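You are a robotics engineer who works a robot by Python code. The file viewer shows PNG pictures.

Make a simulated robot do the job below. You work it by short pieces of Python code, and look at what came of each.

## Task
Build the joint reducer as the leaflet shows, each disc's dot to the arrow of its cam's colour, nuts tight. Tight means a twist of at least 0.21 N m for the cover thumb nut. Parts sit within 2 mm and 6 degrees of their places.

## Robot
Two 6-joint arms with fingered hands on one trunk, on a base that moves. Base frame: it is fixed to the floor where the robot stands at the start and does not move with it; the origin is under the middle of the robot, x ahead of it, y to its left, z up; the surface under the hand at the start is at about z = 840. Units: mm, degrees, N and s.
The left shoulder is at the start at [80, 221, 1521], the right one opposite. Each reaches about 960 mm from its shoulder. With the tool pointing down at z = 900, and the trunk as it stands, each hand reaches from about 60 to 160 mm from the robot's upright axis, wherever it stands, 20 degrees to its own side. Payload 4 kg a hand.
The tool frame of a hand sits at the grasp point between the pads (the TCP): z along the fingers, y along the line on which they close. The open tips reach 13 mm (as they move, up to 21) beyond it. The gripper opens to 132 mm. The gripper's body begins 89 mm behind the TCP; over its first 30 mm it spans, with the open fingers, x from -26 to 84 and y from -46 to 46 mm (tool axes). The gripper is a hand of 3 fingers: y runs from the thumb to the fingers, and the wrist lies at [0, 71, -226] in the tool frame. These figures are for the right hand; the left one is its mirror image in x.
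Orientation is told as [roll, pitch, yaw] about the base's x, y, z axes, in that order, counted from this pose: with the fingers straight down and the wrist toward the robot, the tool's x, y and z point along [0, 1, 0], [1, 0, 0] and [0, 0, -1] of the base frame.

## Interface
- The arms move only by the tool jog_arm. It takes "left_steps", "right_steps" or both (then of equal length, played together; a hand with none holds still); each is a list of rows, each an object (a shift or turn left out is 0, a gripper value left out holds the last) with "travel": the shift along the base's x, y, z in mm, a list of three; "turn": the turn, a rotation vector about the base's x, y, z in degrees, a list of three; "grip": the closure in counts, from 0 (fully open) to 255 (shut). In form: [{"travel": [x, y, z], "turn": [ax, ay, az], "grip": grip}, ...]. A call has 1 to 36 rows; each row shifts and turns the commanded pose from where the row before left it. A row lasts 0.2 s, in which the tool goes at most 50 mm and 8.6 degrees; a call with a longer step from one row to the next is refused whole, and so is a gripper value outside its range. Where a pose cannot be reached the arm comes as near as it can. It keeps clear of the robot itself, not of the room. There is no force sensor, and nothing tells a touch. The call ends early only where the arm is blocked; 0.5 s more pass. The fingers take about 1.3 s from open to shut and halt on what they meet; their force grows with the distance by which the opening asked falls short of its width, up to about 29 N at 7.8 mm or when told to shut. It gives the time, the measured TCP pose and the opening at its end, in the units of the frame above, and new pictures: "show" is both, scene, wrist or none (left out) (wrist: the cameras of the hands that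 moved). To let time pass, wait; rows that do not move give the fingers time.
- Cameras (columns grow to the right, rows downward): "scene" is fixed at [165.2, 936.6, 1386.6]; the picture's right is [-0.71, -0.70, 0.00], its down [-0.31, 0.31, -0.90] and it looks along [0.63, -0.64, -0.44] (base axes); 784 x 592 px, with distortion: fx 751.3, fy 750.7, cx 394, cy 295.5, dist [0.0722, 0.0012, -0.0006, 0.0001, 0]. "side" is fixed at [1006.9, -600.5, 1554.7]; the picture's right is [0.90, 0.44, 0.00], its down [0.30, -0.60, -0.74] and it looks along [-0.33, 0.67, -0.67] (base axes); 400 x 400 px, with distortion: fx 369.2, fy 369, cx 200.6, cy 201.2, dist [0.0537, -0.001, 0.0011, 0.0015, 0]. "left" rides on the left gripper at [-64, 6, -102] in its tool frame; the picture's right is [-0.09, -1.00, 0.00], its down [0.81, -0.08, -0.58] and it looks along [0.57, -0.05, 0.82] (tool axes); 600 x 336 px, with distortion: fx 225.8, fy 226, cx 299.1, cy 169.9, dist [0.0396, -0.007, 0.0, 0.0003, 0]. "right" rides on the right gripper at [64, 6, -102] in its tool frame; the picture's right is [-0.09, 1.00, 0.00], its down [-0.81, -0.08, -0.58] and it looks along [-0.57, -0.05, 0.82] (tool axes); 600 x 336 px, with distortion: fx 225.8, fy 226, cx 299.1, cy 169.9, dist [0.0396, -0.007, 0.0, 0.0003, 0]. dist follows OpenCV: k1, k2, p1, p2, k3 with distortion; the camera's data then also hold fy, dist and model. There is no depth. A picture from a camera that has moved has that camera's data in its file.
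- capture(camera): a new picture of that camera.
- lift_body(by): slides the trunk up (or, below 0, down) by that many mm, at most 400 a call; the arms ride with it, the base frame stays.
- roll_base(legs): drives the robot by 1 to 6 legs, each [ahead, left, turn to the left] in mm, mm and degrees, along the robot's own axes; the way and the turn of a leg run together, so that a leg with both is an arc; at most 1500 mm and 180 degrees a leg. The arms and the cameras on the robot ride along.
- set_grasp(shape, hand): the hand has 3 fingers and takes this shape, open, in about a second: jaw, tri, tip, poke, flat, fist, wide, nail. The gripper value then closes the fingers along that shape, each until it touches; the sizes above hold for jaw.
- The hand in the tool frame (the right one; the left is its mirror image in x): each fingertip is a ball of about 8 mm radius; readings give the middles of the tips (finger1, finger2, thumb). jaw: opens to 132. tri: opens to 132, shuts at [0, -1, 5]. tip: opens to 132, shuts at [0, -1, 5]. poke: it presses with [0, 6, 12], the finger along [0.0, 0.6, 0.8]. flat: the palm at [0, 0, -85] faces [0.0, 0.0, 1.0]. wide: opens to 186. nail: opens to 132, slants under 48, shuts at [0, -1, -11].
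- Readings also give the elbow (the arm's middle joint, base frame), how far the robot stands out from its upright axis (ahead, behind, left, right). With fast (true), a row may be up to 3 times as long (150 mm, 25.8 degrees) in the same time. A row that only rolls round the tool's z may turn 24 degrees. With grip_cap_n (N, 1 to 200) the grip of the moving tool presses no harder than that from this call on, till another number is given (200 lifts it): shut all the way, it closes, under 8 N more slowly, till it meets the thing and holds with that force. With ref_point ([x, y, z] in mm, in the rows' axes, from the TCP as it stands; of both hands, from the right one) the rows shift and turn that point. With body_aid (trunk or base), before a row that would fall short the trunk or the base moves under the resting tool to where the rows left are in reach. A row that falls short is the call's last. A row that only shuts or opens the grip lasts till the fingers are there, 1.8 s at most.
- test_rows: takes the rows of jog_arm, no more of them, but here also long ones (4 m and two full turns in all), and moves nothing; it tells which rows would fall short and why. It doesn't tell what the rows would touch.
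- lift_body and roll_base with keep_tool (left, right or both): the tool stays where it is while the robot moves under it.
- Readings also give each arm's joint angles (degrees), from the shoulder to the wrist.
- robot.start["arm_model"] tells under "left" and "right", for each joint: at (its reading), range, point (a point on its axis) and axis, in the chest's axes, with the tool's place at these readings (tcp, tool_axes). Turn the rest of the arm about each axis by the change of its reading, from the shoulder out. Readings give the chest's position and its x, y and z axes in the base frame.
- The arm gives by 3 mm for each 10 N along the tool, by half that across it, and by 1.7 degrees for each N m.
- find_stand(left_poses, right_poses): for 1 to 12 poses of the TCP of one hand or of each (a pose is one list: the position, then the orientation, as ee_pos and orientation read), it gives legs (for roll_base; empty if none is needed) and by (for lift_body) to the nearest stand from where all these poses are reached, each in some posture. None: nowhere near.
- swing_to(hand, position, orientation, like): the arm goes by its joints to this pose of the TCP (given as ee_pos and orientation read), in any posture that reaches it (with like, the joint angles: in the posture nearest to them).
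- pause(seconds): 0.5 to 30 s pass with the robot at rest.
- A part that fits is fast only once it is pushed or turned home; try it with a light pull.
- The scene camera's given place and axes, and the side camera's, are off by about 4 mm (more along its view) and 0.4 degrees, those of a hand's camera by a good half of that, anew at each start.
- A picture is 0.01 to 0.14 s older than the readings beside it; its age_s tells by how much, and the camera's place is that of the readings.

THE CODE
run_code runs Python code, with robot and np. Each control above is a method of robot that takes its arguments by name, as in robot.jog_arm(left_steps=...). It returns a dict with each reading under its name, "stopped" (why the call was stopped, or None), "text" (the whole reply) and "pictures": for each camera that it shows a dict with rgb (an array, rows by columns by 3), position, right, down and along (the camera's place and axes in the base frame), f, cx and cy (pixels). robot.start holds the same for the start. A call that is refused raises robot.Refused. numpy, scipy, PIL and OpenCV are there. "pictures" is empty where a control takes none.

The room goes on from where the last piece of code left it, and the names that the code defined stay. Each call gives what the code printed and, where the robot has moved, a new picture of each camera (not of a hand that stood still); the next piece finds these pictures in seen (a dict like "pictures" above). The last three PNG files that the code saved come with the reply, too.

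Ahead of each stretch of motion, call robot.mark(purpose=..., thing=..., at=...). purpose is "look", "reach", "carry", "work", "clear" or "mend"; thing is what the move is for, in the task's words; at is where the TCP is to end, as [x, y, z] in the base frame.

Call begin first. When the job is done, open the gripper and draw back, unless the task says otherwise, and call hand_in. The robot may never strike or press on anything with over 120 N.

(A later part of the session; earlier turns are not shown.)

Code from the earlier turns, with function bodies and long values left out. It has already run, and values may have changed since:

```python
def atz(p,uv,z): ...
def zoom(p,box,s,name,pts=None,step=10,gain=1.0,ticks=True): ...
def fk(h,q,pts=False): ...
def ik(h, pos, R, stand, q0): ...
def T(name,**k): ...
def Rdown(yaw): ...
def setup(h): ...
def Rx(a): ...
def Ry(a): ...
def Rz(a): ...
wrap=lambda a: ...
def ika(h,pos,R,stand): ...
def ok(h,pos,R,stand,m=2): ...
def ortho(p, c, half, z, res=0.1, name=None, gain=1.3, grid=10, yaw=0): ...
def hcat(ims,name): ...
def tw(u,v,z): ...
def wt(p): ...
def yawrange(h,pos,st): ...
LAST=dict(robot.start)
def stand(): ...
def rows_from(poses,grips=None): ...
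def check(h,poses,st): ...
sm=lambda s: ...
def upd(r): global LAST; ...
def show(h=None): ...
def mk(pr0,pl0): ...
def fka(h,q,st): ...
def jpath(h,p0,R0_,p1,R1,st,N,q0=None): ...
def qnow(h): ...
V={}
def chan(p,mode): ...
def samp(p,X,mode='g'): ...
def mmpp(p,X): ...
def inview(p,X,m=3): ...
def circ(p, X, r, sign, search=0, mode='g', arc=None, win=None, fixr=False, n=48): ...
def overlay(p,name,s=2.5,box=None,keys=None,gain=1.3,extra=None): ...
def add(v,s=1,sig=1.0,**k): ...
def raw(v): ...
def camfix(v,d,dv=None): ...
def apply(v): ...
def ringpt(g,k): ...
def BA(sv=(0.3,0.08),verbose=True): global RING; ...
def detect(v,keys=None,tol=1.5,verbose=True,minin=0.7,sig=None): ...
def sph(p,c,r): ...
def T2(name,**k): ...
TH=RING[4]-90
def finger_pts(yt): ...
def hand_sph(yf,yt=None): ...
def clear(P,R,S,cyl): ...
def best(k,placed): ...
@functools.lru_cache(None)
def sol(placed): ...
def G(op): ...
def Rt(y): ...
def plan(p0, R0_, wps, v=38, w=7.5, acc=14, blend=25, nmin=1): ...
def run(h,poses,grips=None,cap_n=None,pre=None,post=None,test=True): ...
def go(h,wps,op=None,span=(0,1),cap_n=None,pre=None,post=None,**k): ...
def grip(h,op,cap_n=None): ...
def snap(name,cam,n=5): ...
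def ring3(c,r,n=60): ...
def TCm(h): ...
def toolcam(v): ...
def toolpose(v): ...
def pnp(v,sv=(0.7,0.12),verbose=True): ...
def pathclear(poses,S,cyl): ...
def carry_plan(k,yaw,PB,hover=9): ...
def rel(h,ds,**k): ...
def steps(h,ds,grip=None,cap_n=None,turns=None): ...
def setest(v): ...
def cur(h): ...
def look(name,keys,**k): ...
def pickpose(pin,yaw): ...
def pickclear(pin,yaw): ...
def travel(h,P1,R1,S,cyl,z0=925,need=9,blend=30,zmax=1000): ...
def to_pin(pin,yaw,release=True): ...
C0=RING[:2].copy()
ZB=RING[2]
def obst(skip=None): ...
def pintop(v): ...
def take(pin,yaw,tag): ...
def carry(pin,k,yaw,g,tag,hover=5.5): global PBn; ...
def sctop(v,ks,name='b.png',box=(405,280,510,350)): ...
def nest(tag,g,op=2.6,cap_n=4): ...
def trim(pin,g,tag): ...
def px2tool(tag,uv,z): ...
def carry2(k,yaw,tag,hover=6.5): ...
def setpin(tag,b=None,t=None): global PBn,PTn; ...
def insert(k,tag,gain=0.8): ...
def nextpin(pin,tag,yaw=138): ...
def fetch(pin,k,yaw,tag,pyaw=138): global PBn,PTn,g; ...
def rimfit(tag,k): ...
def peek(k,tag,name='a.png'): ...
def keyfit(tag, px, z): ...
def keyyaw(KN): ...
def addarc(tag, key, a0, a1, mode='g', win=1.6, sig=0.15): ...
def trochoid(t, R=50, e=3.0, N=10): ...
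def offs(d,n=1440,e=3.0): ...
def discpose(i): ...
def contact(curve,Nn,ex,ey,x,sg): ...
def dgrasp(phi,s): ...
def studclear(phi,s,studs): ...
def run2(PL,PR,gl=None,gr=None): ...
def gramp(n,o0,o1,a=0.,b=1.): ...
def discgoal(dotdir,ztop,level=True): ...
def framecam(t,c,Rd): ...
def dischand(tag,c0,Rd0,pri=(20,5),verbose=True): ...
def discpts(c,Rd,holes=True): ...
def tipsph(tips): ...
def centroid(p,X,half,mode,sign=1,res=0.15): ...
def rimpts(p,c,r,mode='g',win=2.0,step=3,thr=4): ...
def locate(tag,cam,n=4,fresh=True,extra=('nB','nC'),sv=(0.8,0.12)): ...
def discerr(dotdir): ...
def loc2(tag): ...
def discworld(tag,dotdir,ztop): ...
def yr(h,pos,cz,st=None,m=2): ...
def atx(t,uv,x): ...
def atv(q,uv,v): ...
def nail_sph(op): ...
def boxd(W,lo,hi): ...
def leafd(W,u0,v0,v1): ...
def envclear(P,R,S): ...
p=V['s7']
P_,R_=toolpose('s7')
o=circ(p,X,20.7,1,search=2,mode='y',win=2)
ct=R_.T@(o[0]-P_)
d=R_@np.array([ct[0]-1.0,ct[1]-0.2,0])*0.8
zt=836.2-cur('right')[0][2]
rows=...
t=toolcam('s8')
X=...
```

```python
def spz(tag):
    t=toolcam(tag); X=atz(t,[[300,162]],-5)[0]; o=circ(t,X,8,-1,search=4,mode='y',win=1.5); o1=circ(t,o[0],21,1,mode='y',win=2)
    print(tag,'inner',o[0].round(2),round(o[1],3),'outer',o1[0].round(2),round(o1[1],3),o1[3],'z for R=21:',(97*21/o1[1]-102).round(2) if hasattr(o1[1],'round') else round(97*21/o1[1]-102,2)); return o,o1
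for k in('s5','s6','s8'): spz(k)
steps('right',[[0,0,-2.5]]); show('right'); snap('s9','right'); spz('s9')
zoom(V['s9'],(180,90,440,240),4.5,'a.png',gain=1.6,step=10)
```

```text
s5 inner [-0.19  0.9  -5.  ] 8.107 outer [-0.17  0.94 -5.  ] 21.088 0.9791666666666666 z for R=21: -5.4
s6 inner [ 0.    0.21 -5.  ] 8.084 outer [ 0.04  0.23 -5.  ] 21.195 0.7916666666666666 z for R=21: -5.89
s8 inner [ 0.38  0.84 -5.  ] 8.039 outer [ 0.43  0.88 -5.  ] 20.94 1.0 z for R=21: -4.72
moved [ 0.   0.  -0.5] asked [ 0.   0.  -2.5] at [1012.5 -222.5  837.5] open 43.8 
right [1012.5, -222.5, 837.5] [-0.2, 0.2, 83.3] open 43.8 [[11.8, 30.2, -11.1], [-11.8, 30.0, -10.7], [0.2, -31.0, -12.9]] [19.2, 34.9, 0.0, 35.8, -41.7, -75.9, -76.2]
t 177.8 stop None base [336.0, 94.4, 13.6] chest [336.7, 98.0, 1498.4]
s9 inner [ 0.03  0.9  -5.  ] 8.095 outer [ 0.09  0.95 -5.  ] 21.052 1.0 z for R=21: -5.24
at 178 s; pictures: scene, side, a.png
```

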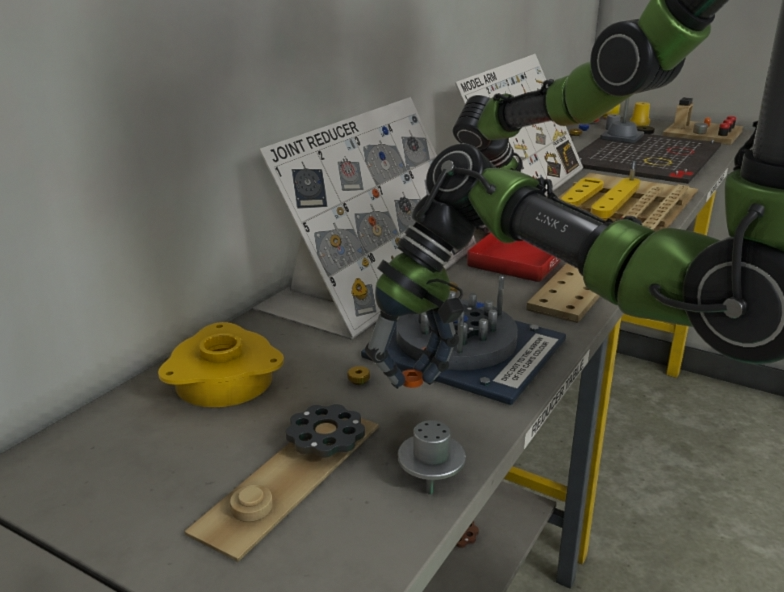

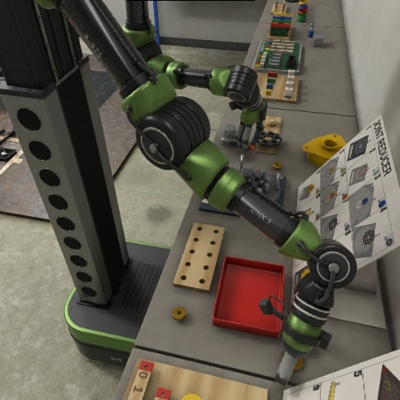

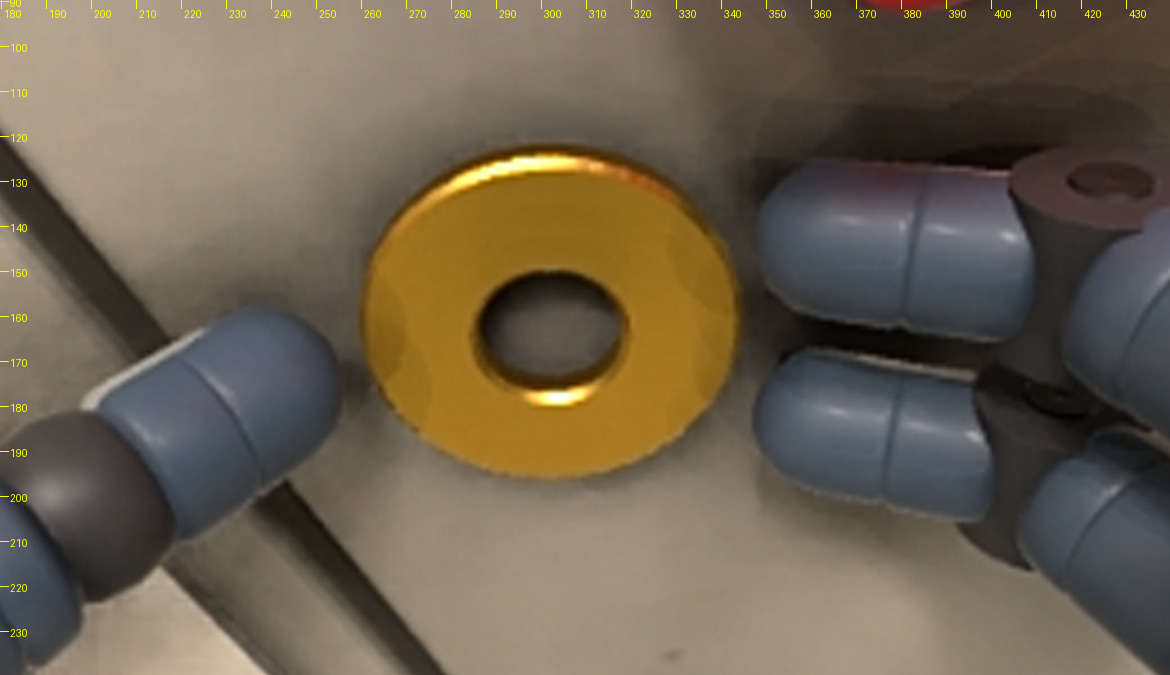

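```python
upd(robot.jog_arm(right_steps=[{'grip':255}],grip_cap_n=11)); show('right'); snap('s10','right'); spz('s10')
a=zoom(V['s10'],(220,105,400,220),5,None,gain=1.6,step=10)
upd(robot.jog_arm(right_steps=[{'travel':[0,0,d]} for d in (1.2,1.0,0.8,0.7,0.7,0.7,0.7,0.7)])); show('right'); snap('s11','right'); spz('s11')
b=zoom(V['s11'],(220,105,400,220),5,None,gain=1.6,step=10); hcat([a,b],'a.png')
```

```text
right [1013.6, -222.8, 838.7] [-0.2, 0.4, 83.2] open 32.3 [[12.2, 23.3, -10.3], [-12.1, 23.2, -9.6], [-0.2, -27.2, -12.5]] [19.2, 35.2, 0.0, 35.2, -41.9, -75.8, -76.0]
t 178.6 stop None base [336.0, 94.4, 13.6] chest [336.2, 98.1, 1498.3]
s10 inner [ 0.59 -0.7  -5.  ] 8.028 outer [ 0.66 -0.64 -5.  ] 20.992 0.7916666666666666 z for R=21: -4.96
right [1011.9, -219.2, 839.1] [0.0, -0.1, 83.2] open 29.8 [[12.1, 21.3, -11.5], [-12.2, 20.9, -10.4], [-0.5, -23.7, -12.6]] [19.1, 34.2, 0.0, 37.7, -41.1, -76.9, -77.1]
t 180.6 stop None base [336.1, 94.4, 13.6] chest [339.5, 97.3, 1499.1]
s11 inner [ 1.34 -1.78 -5.  ] 7.89 outer [ 1.32 -1.69 -5.  ] 20.898 0.75 z for R=21: -4.52
at 181 s; pictures: scene, right, side, a.png
```

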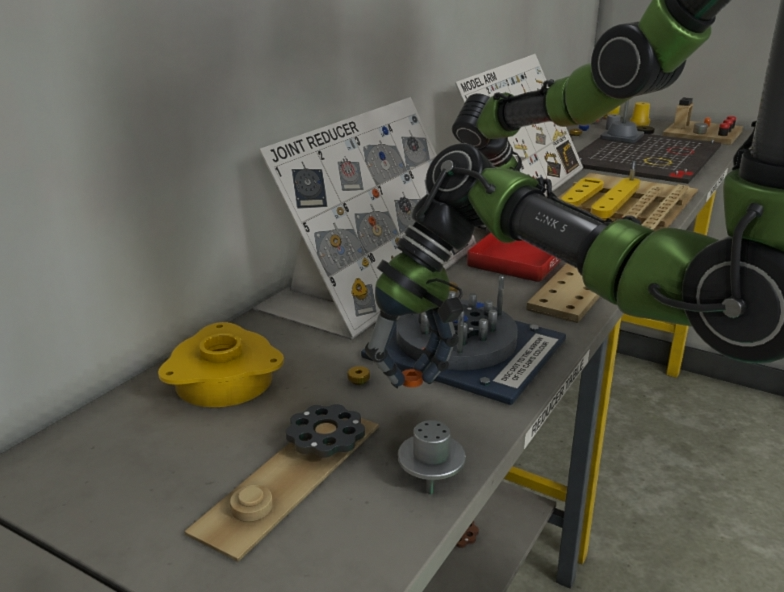

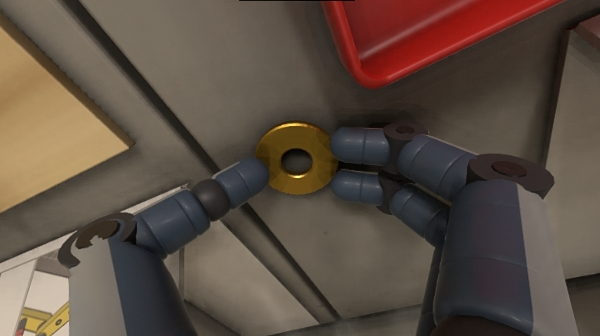

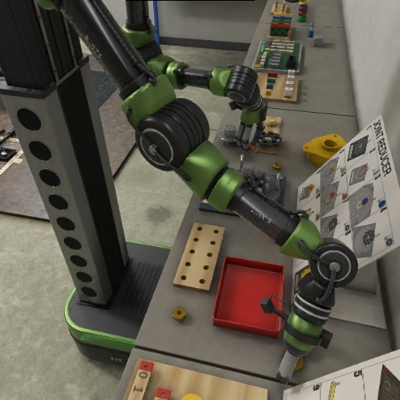

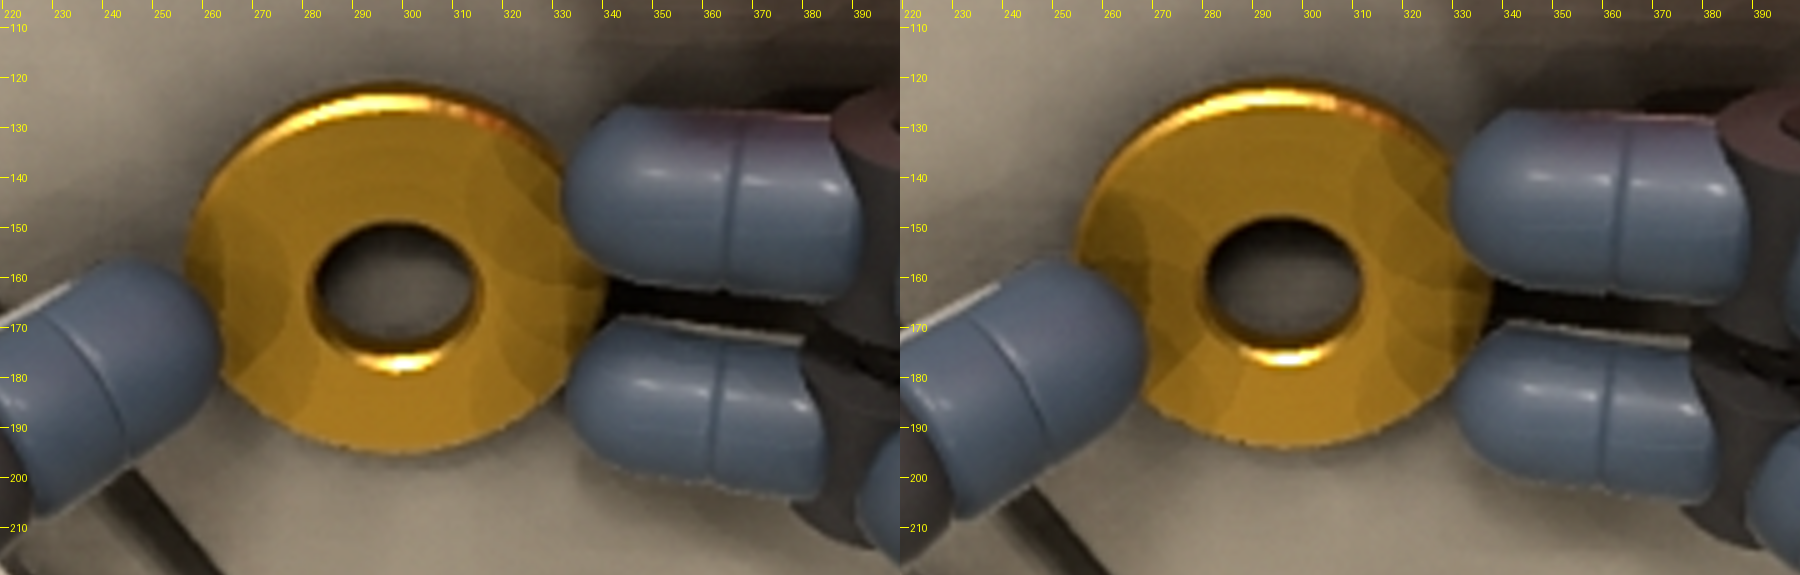

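```python
robot.mark(purpose='carry',thing='brass spacer',at=[1012.,-220.,850.])
upd(robot.jog_arm(right_steps=[{'travel':[0,0,d]} for d in (0.7,0.8,1.0,1.5,2.5,3.5)])); show('right'); snap('s12','right'); spz('s12')
b=zoom(V['s12'],(220,105,400,220),7,'a.png',gain=1.6,step=10)
```

```text
right [1012.3, -222.3, 849.4] [0.0, -0.2, 83.2] open 29.4 [[11.9, 22.0, -9.8], [-12.8, 21.3, -11.0], [-0.5, -23.7, -12.6]] [19.2, 32.8, 0.0, 42.0, -40.7, -78.9, -79.1]
t 182.2 stop None base [336.0, 94.4, 13.6] chest [339.2, 97.4, 1499.2]
s12 inner [ 1.56 -1.6  -5.  ] 7.762 outer [ 1.53 -1.46 -5.  ] 20.883 0.7291666666666666 z for R=21: -4.46
at 182 s; pictures: scene, right, side, a.png
```

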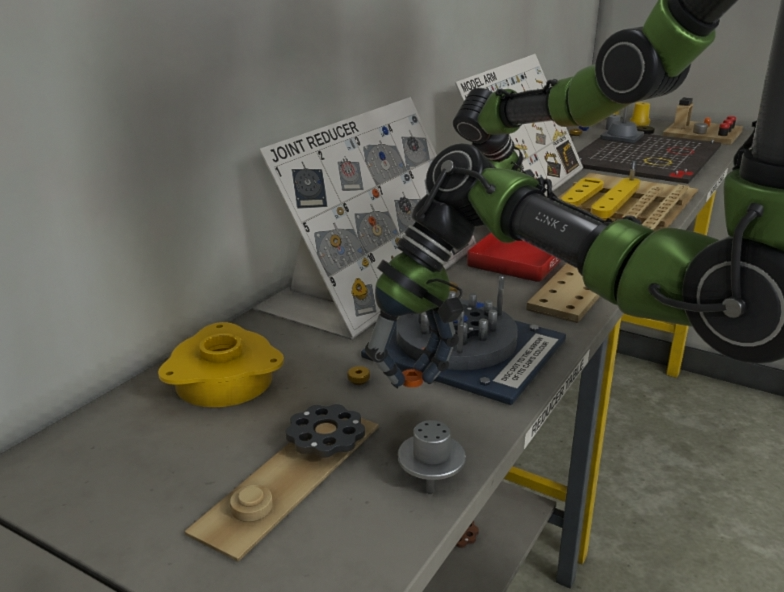

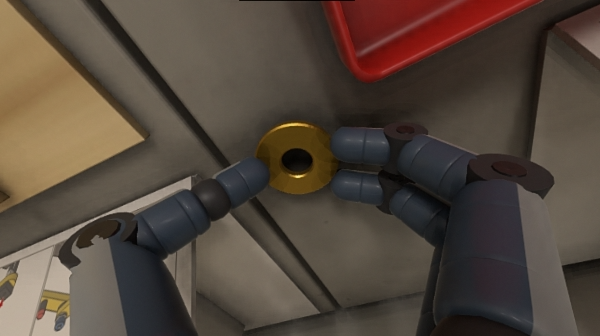

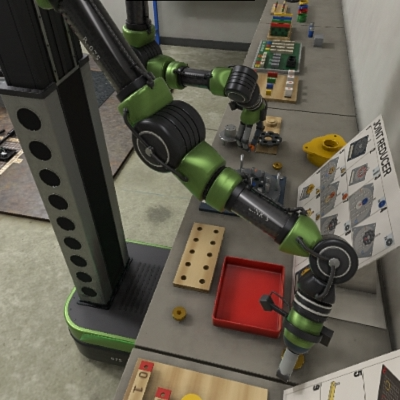

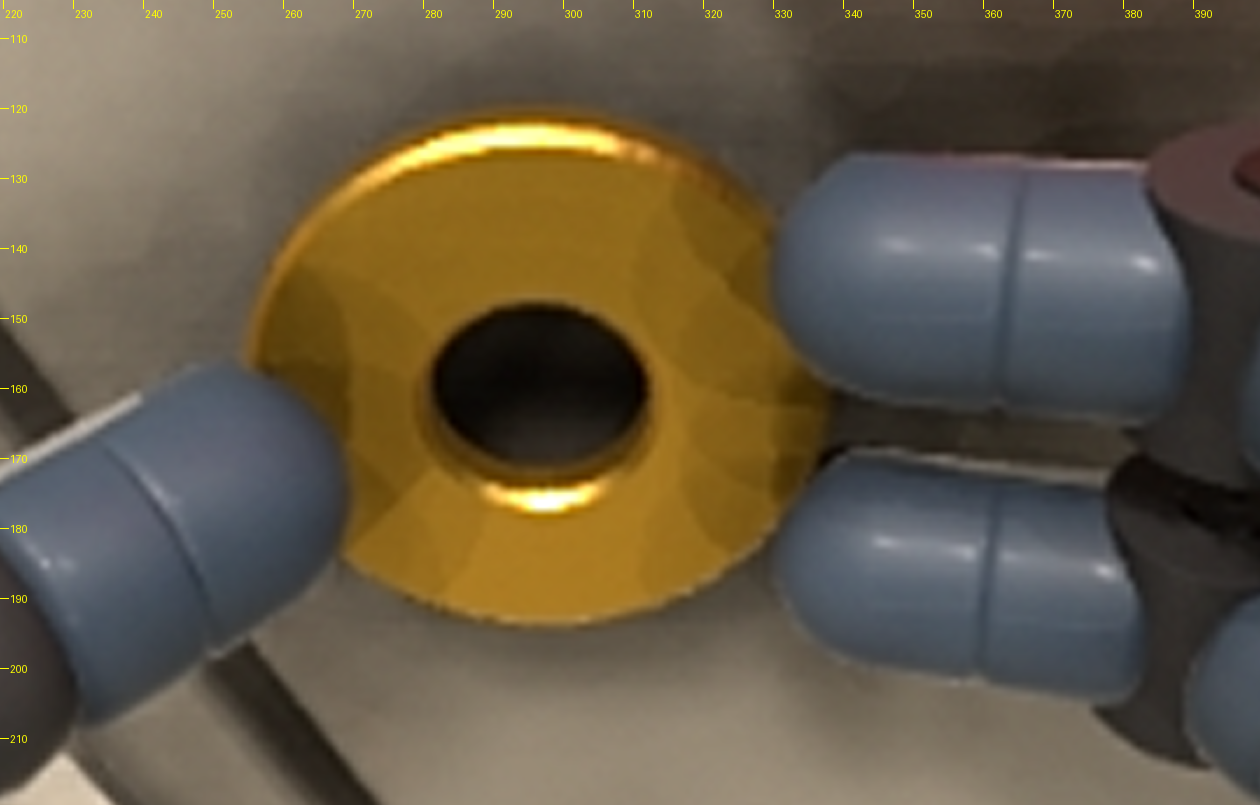

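```python
Pr,Rr=cur('right'); Pl,Rl=cur('left')
SPT=np.array([1.9,-1.45,-5.5])
R2=Rt(162); goal=np.r_[C0,0]-R2@SPT; goal[2]=918
PR=plan(Pr,Rr,[(np.r_[Pr[:2],895],Rr),(tw(60,-400,935),Rt(82)),(tw(0,-110,955),Rt(145)),(np.r_[goal[:2],955],R2),(goal,R2)],blend=35,v=36,acc=10)
cl=np.array([envclear(P_,R_,nail_sph(30)) for P_,R_ in PR]); print(len(PR),cl.round(0).T, check('right',PR,stand()))
print(pathclear(PR,np.vstack([nail_sph(30),[[0,0,-20,21]]]),obst()).round(0))
RLp=Rt(-150.5)
PL=plan(Pl,Rl,[(tw(-27,196,955),RLp)],v=12,acc=5); print(len(PL),check('left',PL,stand()))
rl=rows_from(PL); rr=rows_from(PR); rl+=[{'travel':[0,0,0]}]*(len(rr)-len(rl))
print(robot.test_rows(left_steps=rl,right_steps=rr)['text'])
print(yr('left',[*C0,955],1500),yr('left',[*C0,900],1500))
```

```text
21 [[ 17.  17.  21.  33.  46.  58.  68.  72.  74.  77.  79.  83.  98. 121.
  150. 181. 214. 246. 250. 240. 236.]
 [ 18.  21.  28.  47.  80. 112. 141. 162. 185. 211. 241. 273. 307. 343.
  381. 419. 456. 490. 502. 500. 499.]
 [ 43.  45.  48.  48.  56.  73.  97. 110. 120. 129. 134. 137. 139. 141.
  144. 144. 141. 140. 132. 124. 121.]] .....................
[99. 99. 99. 99. 99. 99. 99. 99. 99. 99. 99. 99. 99. 99. 99. 99. 99. 99.
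 99. 99. 99. 99. 99. 99. 99. 99. 99. 99. 99. 99. 99. 99. 99. 99. 99. 99.
 99. 99. 99. 99. 99. 99. 99. 99. 99. 99. 94. 87. 80. 73. 66. 59. 52. 46.
 41. 37. 34. 32. 29. 29. 27. 25. 24. 25. 28. 32. 36. 42. 44. 42. 39. 34.
 31. 27. 23. 19. 17. 15. 14. 12.]
8 ........
every row is in reach
left fingertips at the last pose, as now bent (base frame): [[670.0, 381.0, 949.0], [685.0, 362.0, 949.0], [705.0, 397.0, 950.0]]
right fingertips at the last pose, as now bent (base frame): [[740.0, 193.0, 929.0], [741.0, 217.0, 930.0], [786.0, 201.0, 932.0]]
[(-180, -115), (50, 140), (160, 175)] [(-180, -100), (40, 140), (160, 175)]
at 182 s; pictures: scene, side
```

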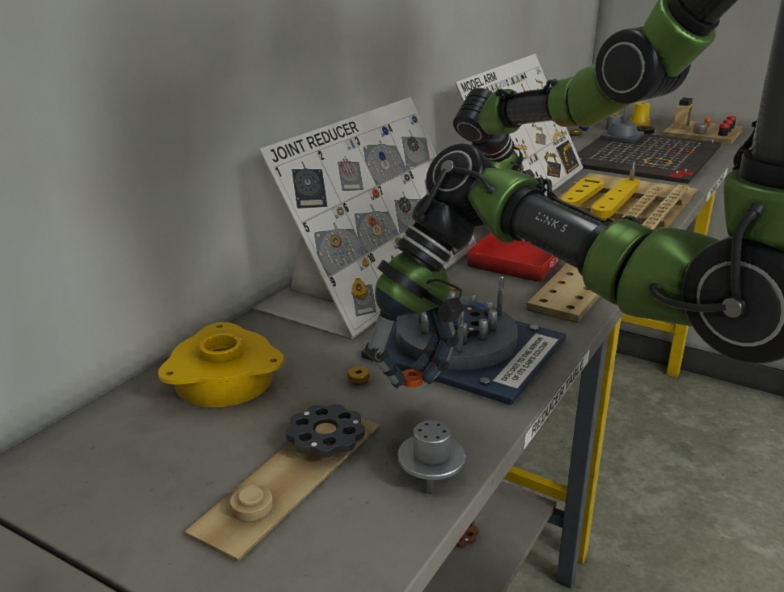

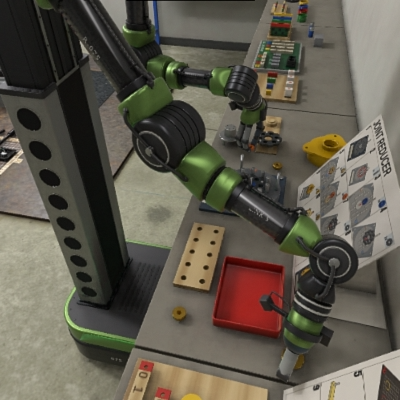

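```python
goal[2]=915
PR=plan(Pr,Rr,[(np.r_[Pr[:2],895],Rr),(tw(60,-400,935),Rt(82)),(tw(0,-110,955),Rt(145)),(np.r_[goal[:2],955],R2),(goal,R2)],blend=35,v=36,acc=10)
robot.mark(purpose='carry',thing='brass spacer',at=[float(goal[0]),float(goal[1]),895.])
run2(PL,PR); show()
snap('s13','right'); spz('s13')
locate('s13','right',fresh=False); locate('s13','right',fresh=False)
print(toolpose('s13')[0])
overlay(V['s13'],'a.png',2.5,keys=[f't{i}' for i in range(10)],extra=[('shaft',np.r_[C0,905],7),('rim',np.r_[C0,ZB],85.85)])
```

```text
left [692.2 385.6 955.3] err [0.8 1.1 0.3] [0.1, -0.1, -136.6] 20.6 1498.3
right [763.1 202.5 917.1] err [1.3 0.4 2.1] [-0.2, 0.2, 175.4] 29.0 1498.3
left [692.2, 385.6, 955.3] [0.1, -0.1, -136.6] open 20.6 [[-11.9, 16.7, 5.1], [11.8, 19.5, 5.1], [0.2, -18.5, 4.3]] [-12.8, -15.3, 0.0, 120.6, -26.6, -75.2, -137.6]
right [763.1, 202.5, 917.1] [-0.2, 0.2, 175.4] open 29.0 [[11.9, 22.0, -9.8], [-12.2, 21.5, -10.3], [-0.5, -23.7, -12.6]] [-40.0, -0.3, 0.0, 100.0, -34.1, -77.9, -120.9]
t 187.5 stop None base [336.0, 94.4, 13.6] chest [337.1, 98.1, 1498.3]
s13 inner [ 1.35 -1.12 -5.  ] 7.782 outer [ 1.6 -1.2 -5. ] 20.463 0.6041666666666666 z for R=21: -2.45
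locate ['bb0', 'bb3', 'nC'] rim 68 inl 61 dv [-0.88 -0.62 -0.51  0.02  0.09  0.06] lm res 0.18
locate ['bb0', 'bb3', 'nC'] rim 67 inl 61 dv [-0.9  -0.62 -0.52  0.02  0.08  0.06] lm res 0.18
[763.91561099 203.42011997 917.59369728]
at 188 s; pictures: scene, right, left, side, a.png
```

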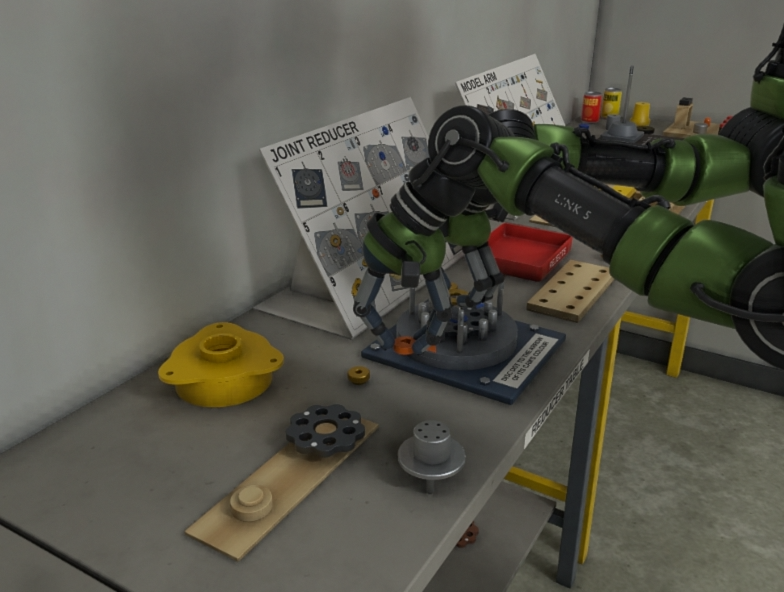

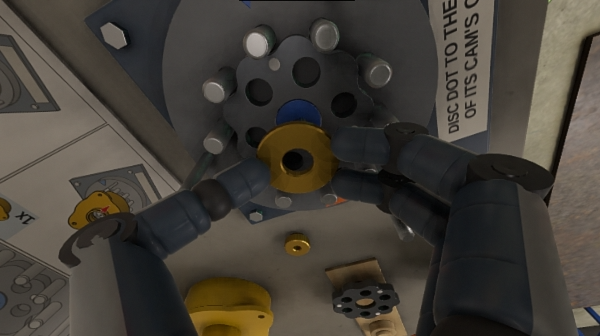

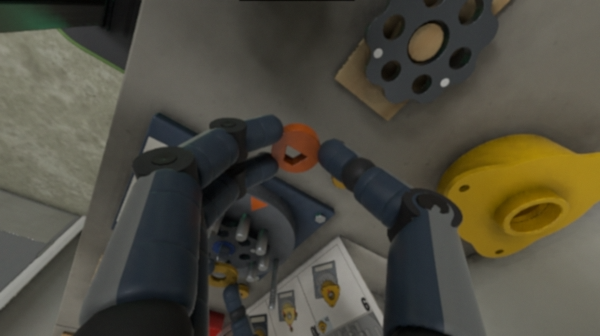

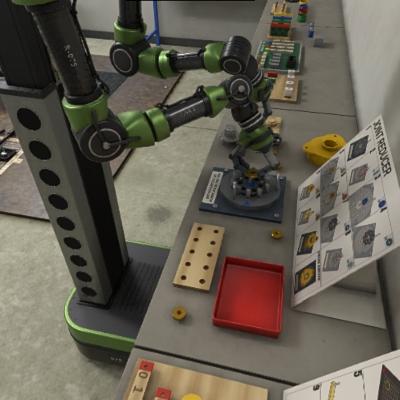

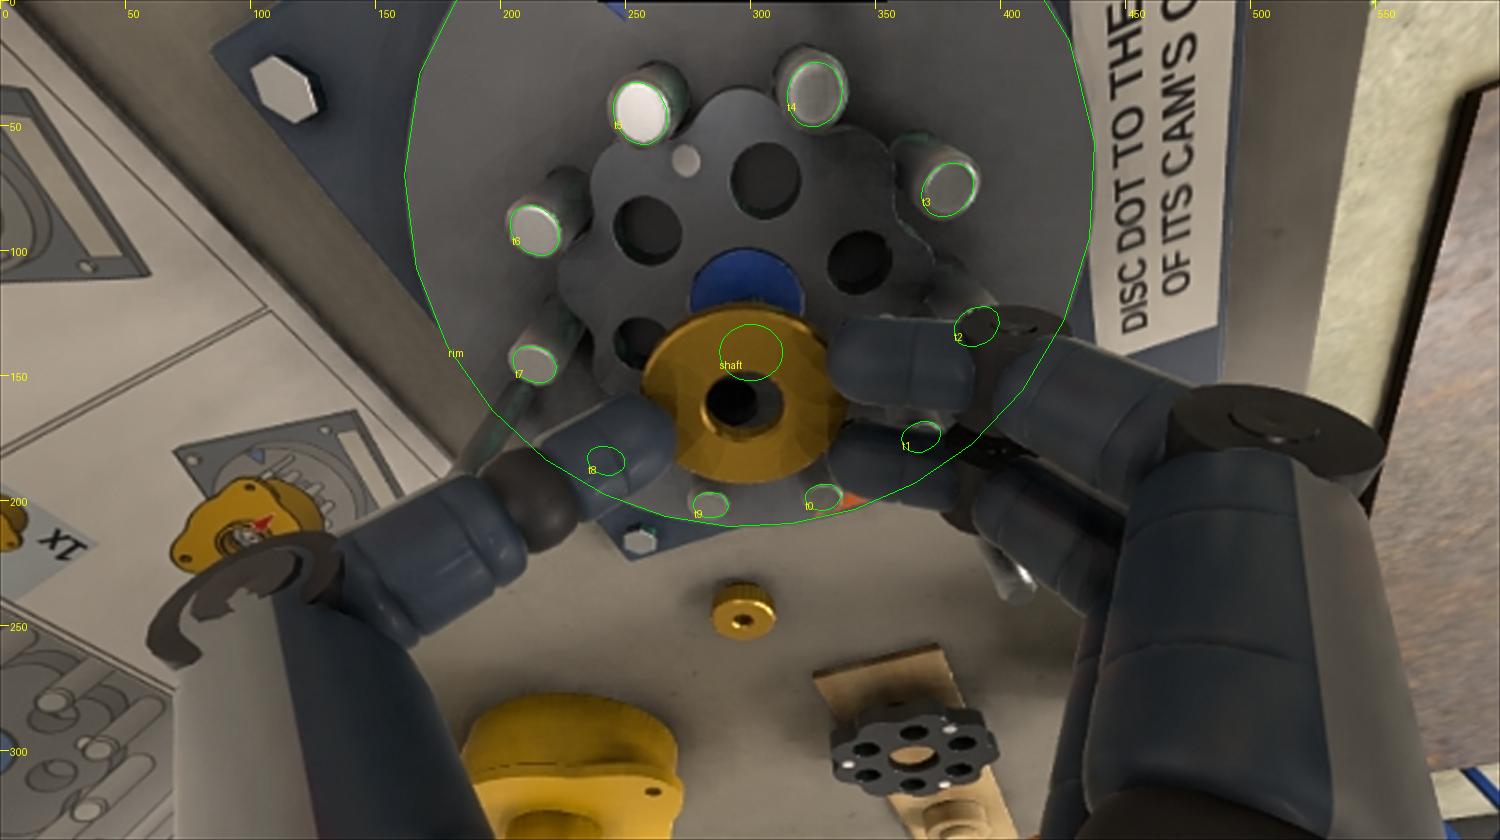

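```python
P_,R_=toolpose('s13'); SPT=np.array([1.6,-1.25,-5.2]); e=C0-(P_+R_@SPT)[:2]; print(e)
d=np.r_[e*0.85,0]
steps('right',[d*0.6+[0,0,-4],d*0.4+[0,0,-4.5],[0,0,-2.2]])
locate('s14','right'); locate('s14','right',fresh=False); spz('s14')
P_,R_=toolpose('s14'); print(P_,'spacer off',(P_+R_@SPT)[:2]-C0)
overlay(V['s14'],'a.png',6,box=(200,80,400,230),keys=[f't{i}' for i in range(10)],gain=2,extra=[('',np.r_[C0,905],7),('',P_+R_@SPT,21),('',P_+R_@SPT,8)])
```

```text
[-1.89391287 -1.5825503 ]
moved [ -2.7  -0.5 -11.7] asked [ -1.6  -1.3 -10.7] at [761.2 202.9 905.9] open 29.0 
locate ['bb0', 'bb3', 'nC'] rim 63 inl 58 dv [-0.02 -0.17 -1.13  0.02  0.12 -0.01] lm res 0.25
locate ['bb0', 'bb3', 'nC'] rim 65 inl 60 dv [-0.07 -0.22 -1.19  0.03  0.1  -0.01] lm res 0.24
s14 inner [ 1.52 -1.11 -5.  ] 7.724 outer [ 1.62 -1.19 -5.  ] 20.495 0.6458333333333334 z for R=21: -2.61
[761.96763694 202.20575951 905.33370745] spacer off [-0.05056129  0.37498978]
at 189 s; pictures: scene, right, side, a.png
```

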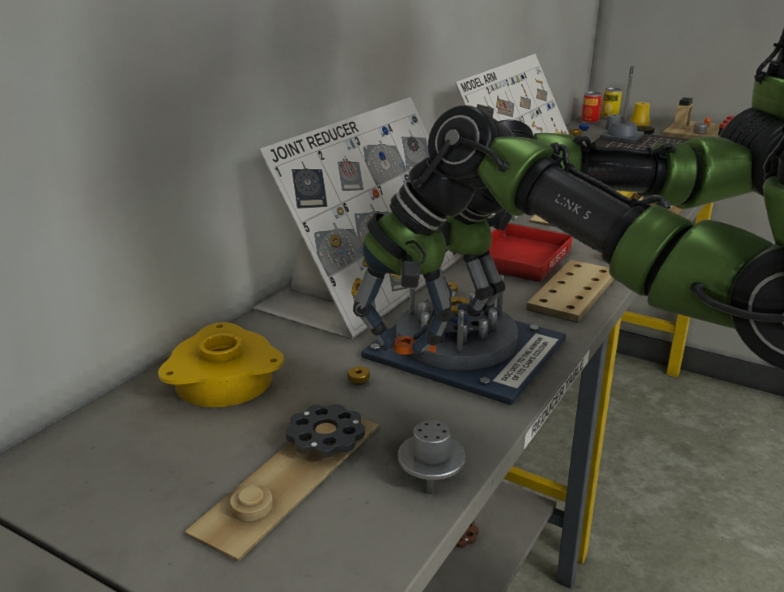

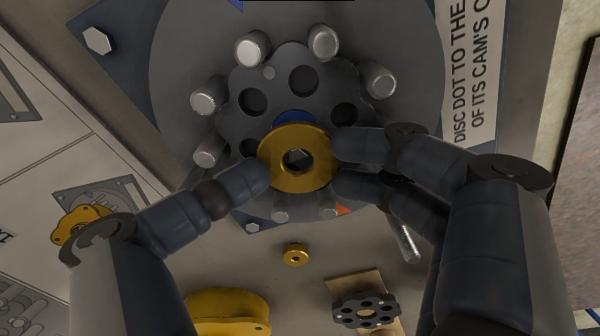

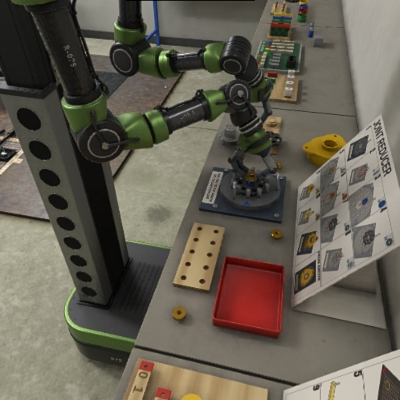

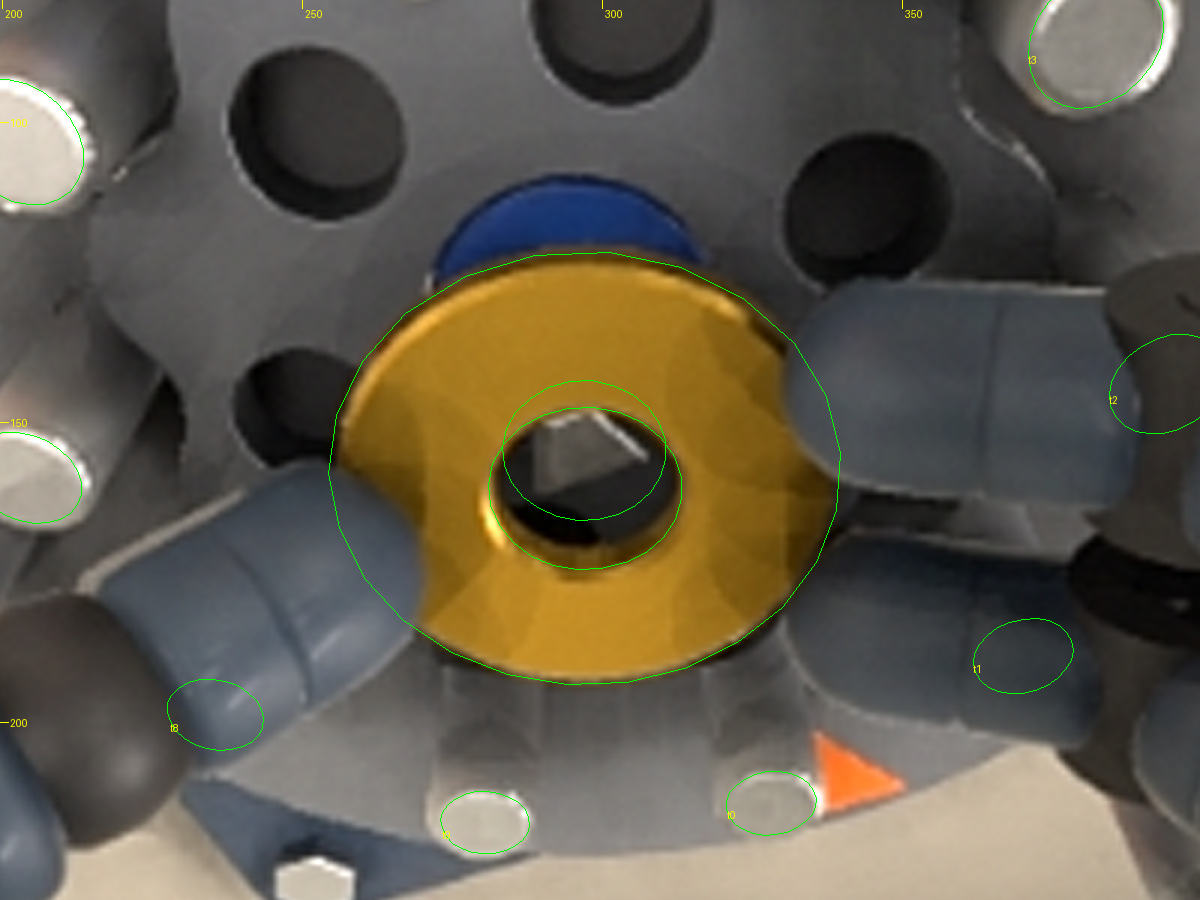

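```python
steps('right',[[0,-0.2,-3],[0,0,-3.5],[0,0,-3.3]])
locate('s15','right'); locate('s15','right',fresh=False); spz('s15')
P_,R_=toolpose('s15'); print(P_,'spacer off',(P_+R_@SPT)[:2]-C0)
overlay(V['s15'],'a.png',6,box=(200,80,400,230),keys=[f't{i}' for i in range(10)],gain=2,extra=[('',np.r_[C0,905],7)])
```

```text
moved [ 0.1  0.5 -8.7] asked [ 0.  -0.2 -9.8] at [762.1 202.7 896.6] open 29.2 
locate ['bb0', 'bb3', 'nC'] rim 65 inl 58 dv [-1.18 -0.97 -0.63  0.02  0.09  0.03] lm res 0.37
locate ['bb0', 'bb3', 'nC'] rim 64 inl 56 dv [-1.24 -1.02 -0.69  0.03  0.06  0.04] lm res 0.34
s15 inner [ 1.27 -1.12 -5.  ] 8.058 outer [ 1.51 -1.17 -5.  ] 20.624 0.6875 z for R=21: -3.23
[762.44011852 201.9468741  896.19481839] spacer off [0.41955745 0.10311965]
at 190 s; pictures: scene, right, side, a.png
```

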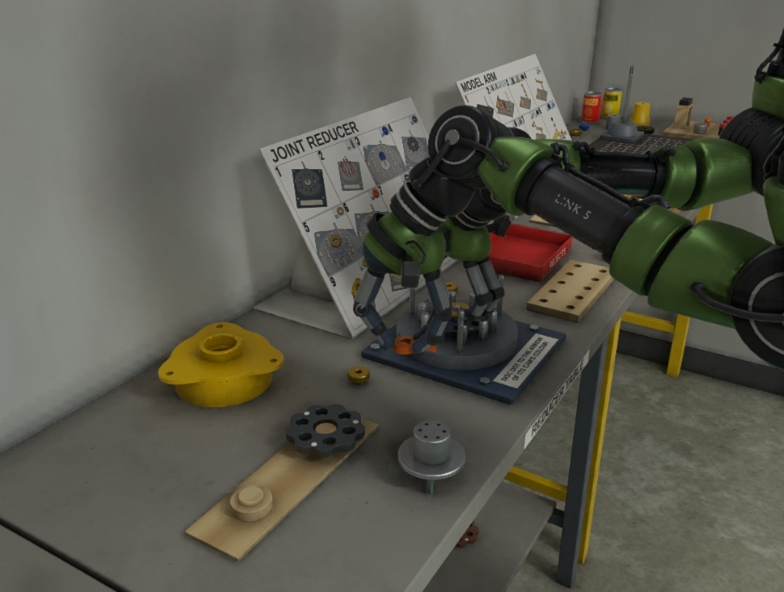

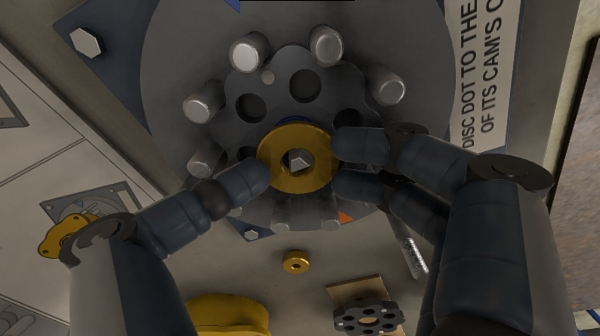

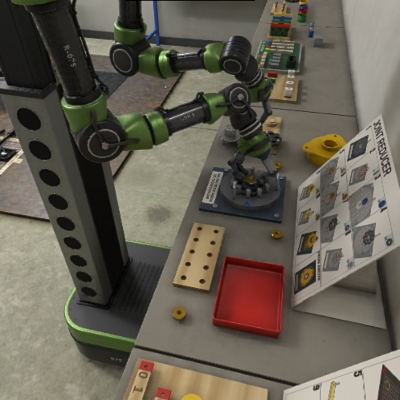

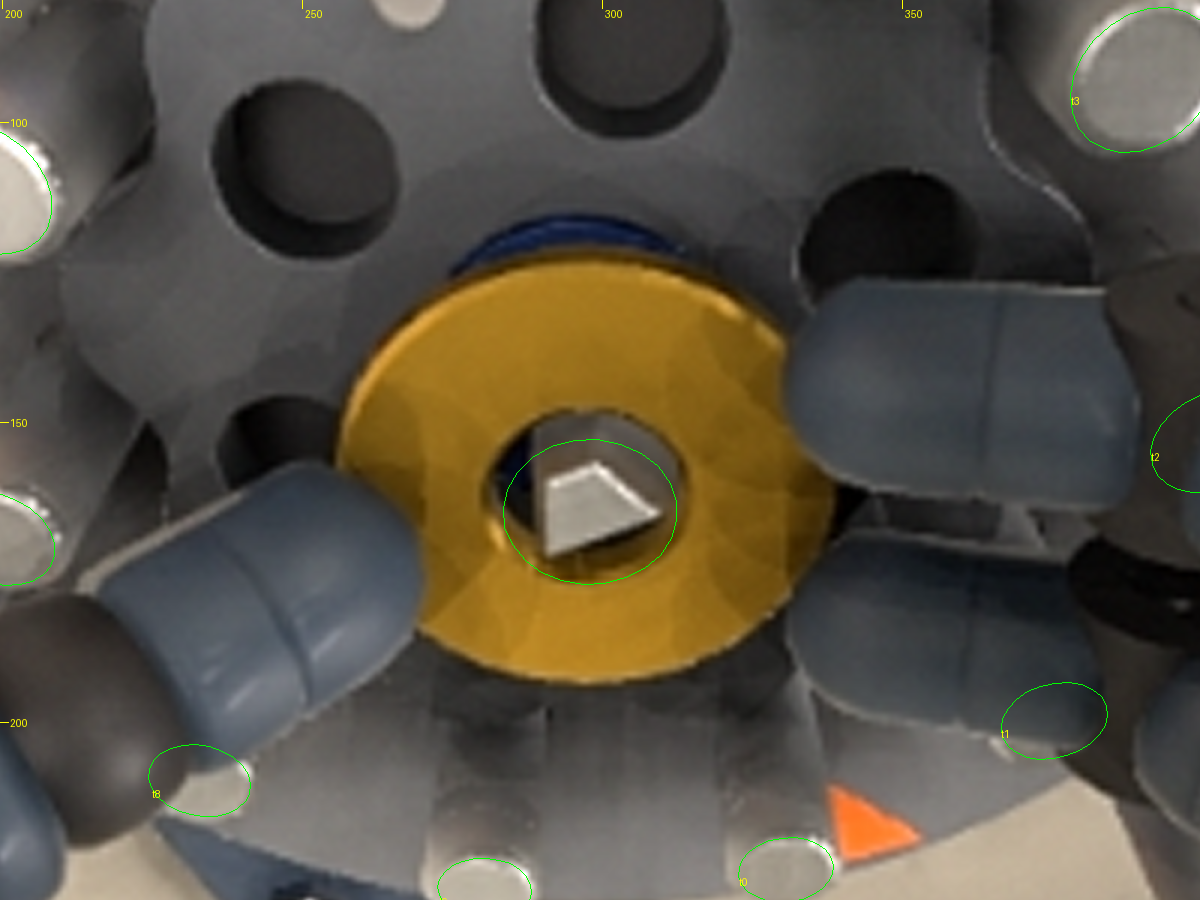

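```python
robot.mark(purpose='clear',thing='brass spacer',at=[762.4,202.,894.])
upd(robot.jog_arm(right_steps=[{'travel':[0,0,-2]},{'grip':int(G(39))}])); show('right')
locate('s16','right'); locate('s16','right',fresh=False)
p=V['s16']
for z in (888,889,890): print(z,circ(p,np.r_[C0,z],20.7,1,search=2,mode='y',win=2))
overlay(p,'a.png',6,box=(200,80,400,230),keys=[f't{i}' for i in range(10)],gain=2,extra=[('',np.r_[C0,889],21)])
```

```text
right [760.3, 202.1, 894.5] [-0.2, 0.2, 175.4] open 39.0 [[12.3, 28.1, -11.1], [-12.2, 28.0, -11.4], [0.1, -27.4, -12.0]] [-40.1, -0.7, 0.0, 96.5, -34.7, -74.7, -118.5]
t 190.8 stop None base [336.0, 94.4, 13.6] chest [337.0, 98.1, 1498.3]
locate ['bb0', 'bb3', 'nC'] rim 68 inl 58 dv [-0.1  -1.24  0.74  0.02  0.15 -0.01] lm res 0.35
locate ['bb0', 'bb3', 'nC'] rim 67 inl 58 dv [-0.06 -1.23  0.76  0.02  0.16 -0.01] lm res 0.35
888 (array([763.42661518, 202.6649264 , 888.        ]), 21.131409281545327, 0.11545554774551725, np.float64(1.0), 54.897987365722656)
889 (array([763.31973465, 202.07392192, 889.        ]), 20.929548249406118, 0.11398557352962184, np.float64(1.0), 54.93806457519531)
890 (array([763.21147544, 201.48251697, 890.        ]), 20.728848193145677, 0.113281045299512, np.float64(1.0), 55.02024459838867)
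at 191 s; pictures: scene, right, side, a.png
```

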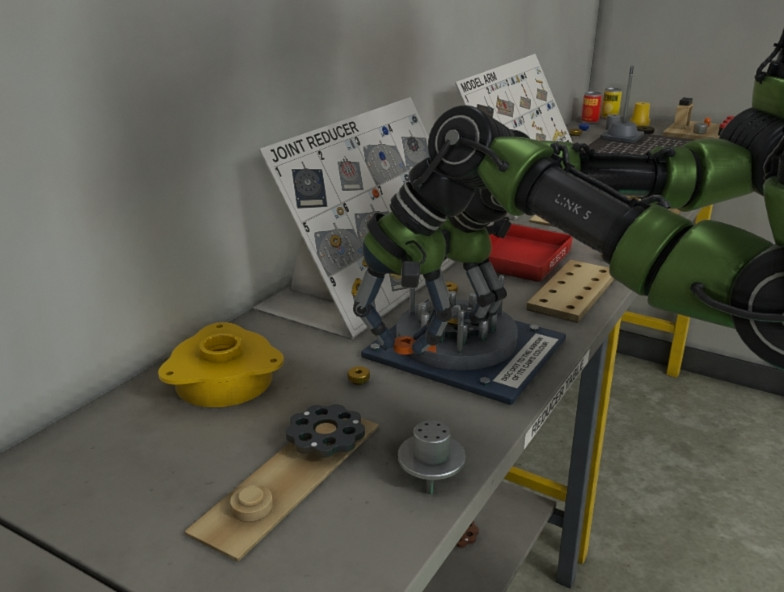

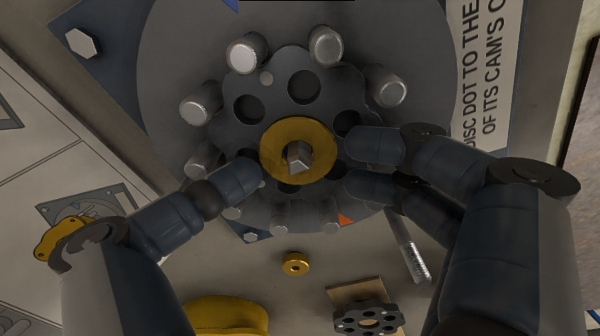

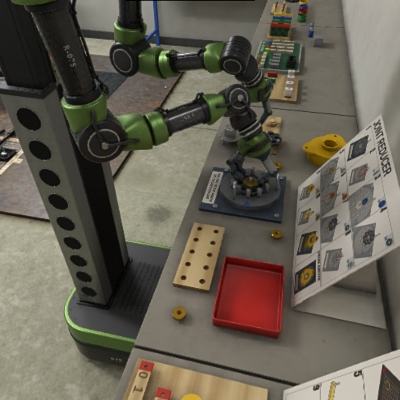

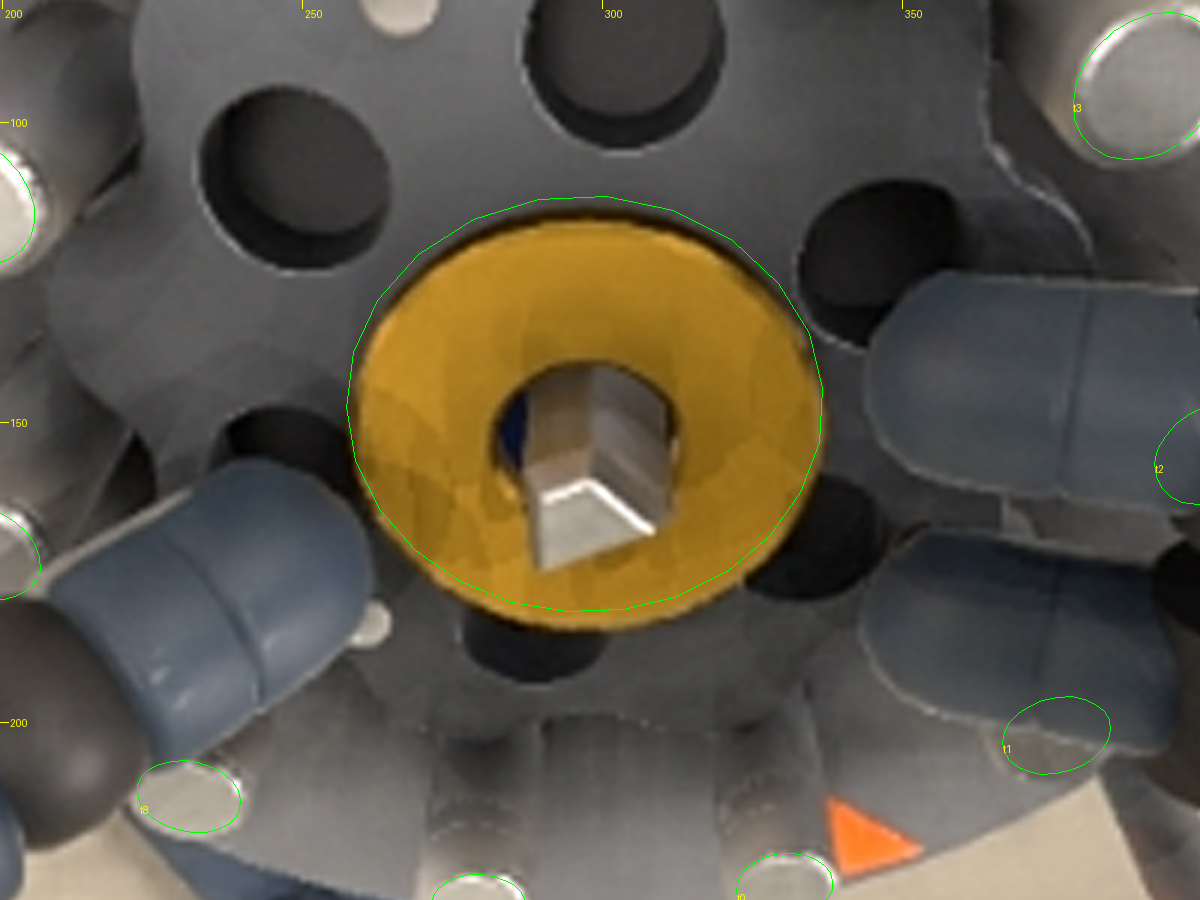

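```python
snap('o6','left',8); snap('sd26','side',8); snap('sc26','scene',8)
locate('o6','left',fresh=False,extra=('nC','d00','d01','d02','c0','c1','c2'))
overlay(V['o6'],'a.png',8,box=(170,190,300,310),keys=[f't{i}' for i in range(10)],gain=2,extra=[('',np.r_[C0,889],21),('rim',np.r_[C0,ZB],85.85)])
overlay(V['sd26'],'b.png',16,box=(220,160,280,210),keys=[f't{i}' for i in range(10)],gain=2,extra=[('',np.r_[C0,889],21)])
p=V['s16']; ortho(p,C0,26,889,res=0.05,name='c.png',gain=2,grid=5,yaw=TH)
```

```text
locate ['ao', 'd00', 'd02', 'c0', 'c2'] rim 45 inl 41 dv [-0.7   0.43  0.56 -0.01  0.    0.05] lm res 0.17
at 191 s; pictures: a.png, b.png, c.png
```

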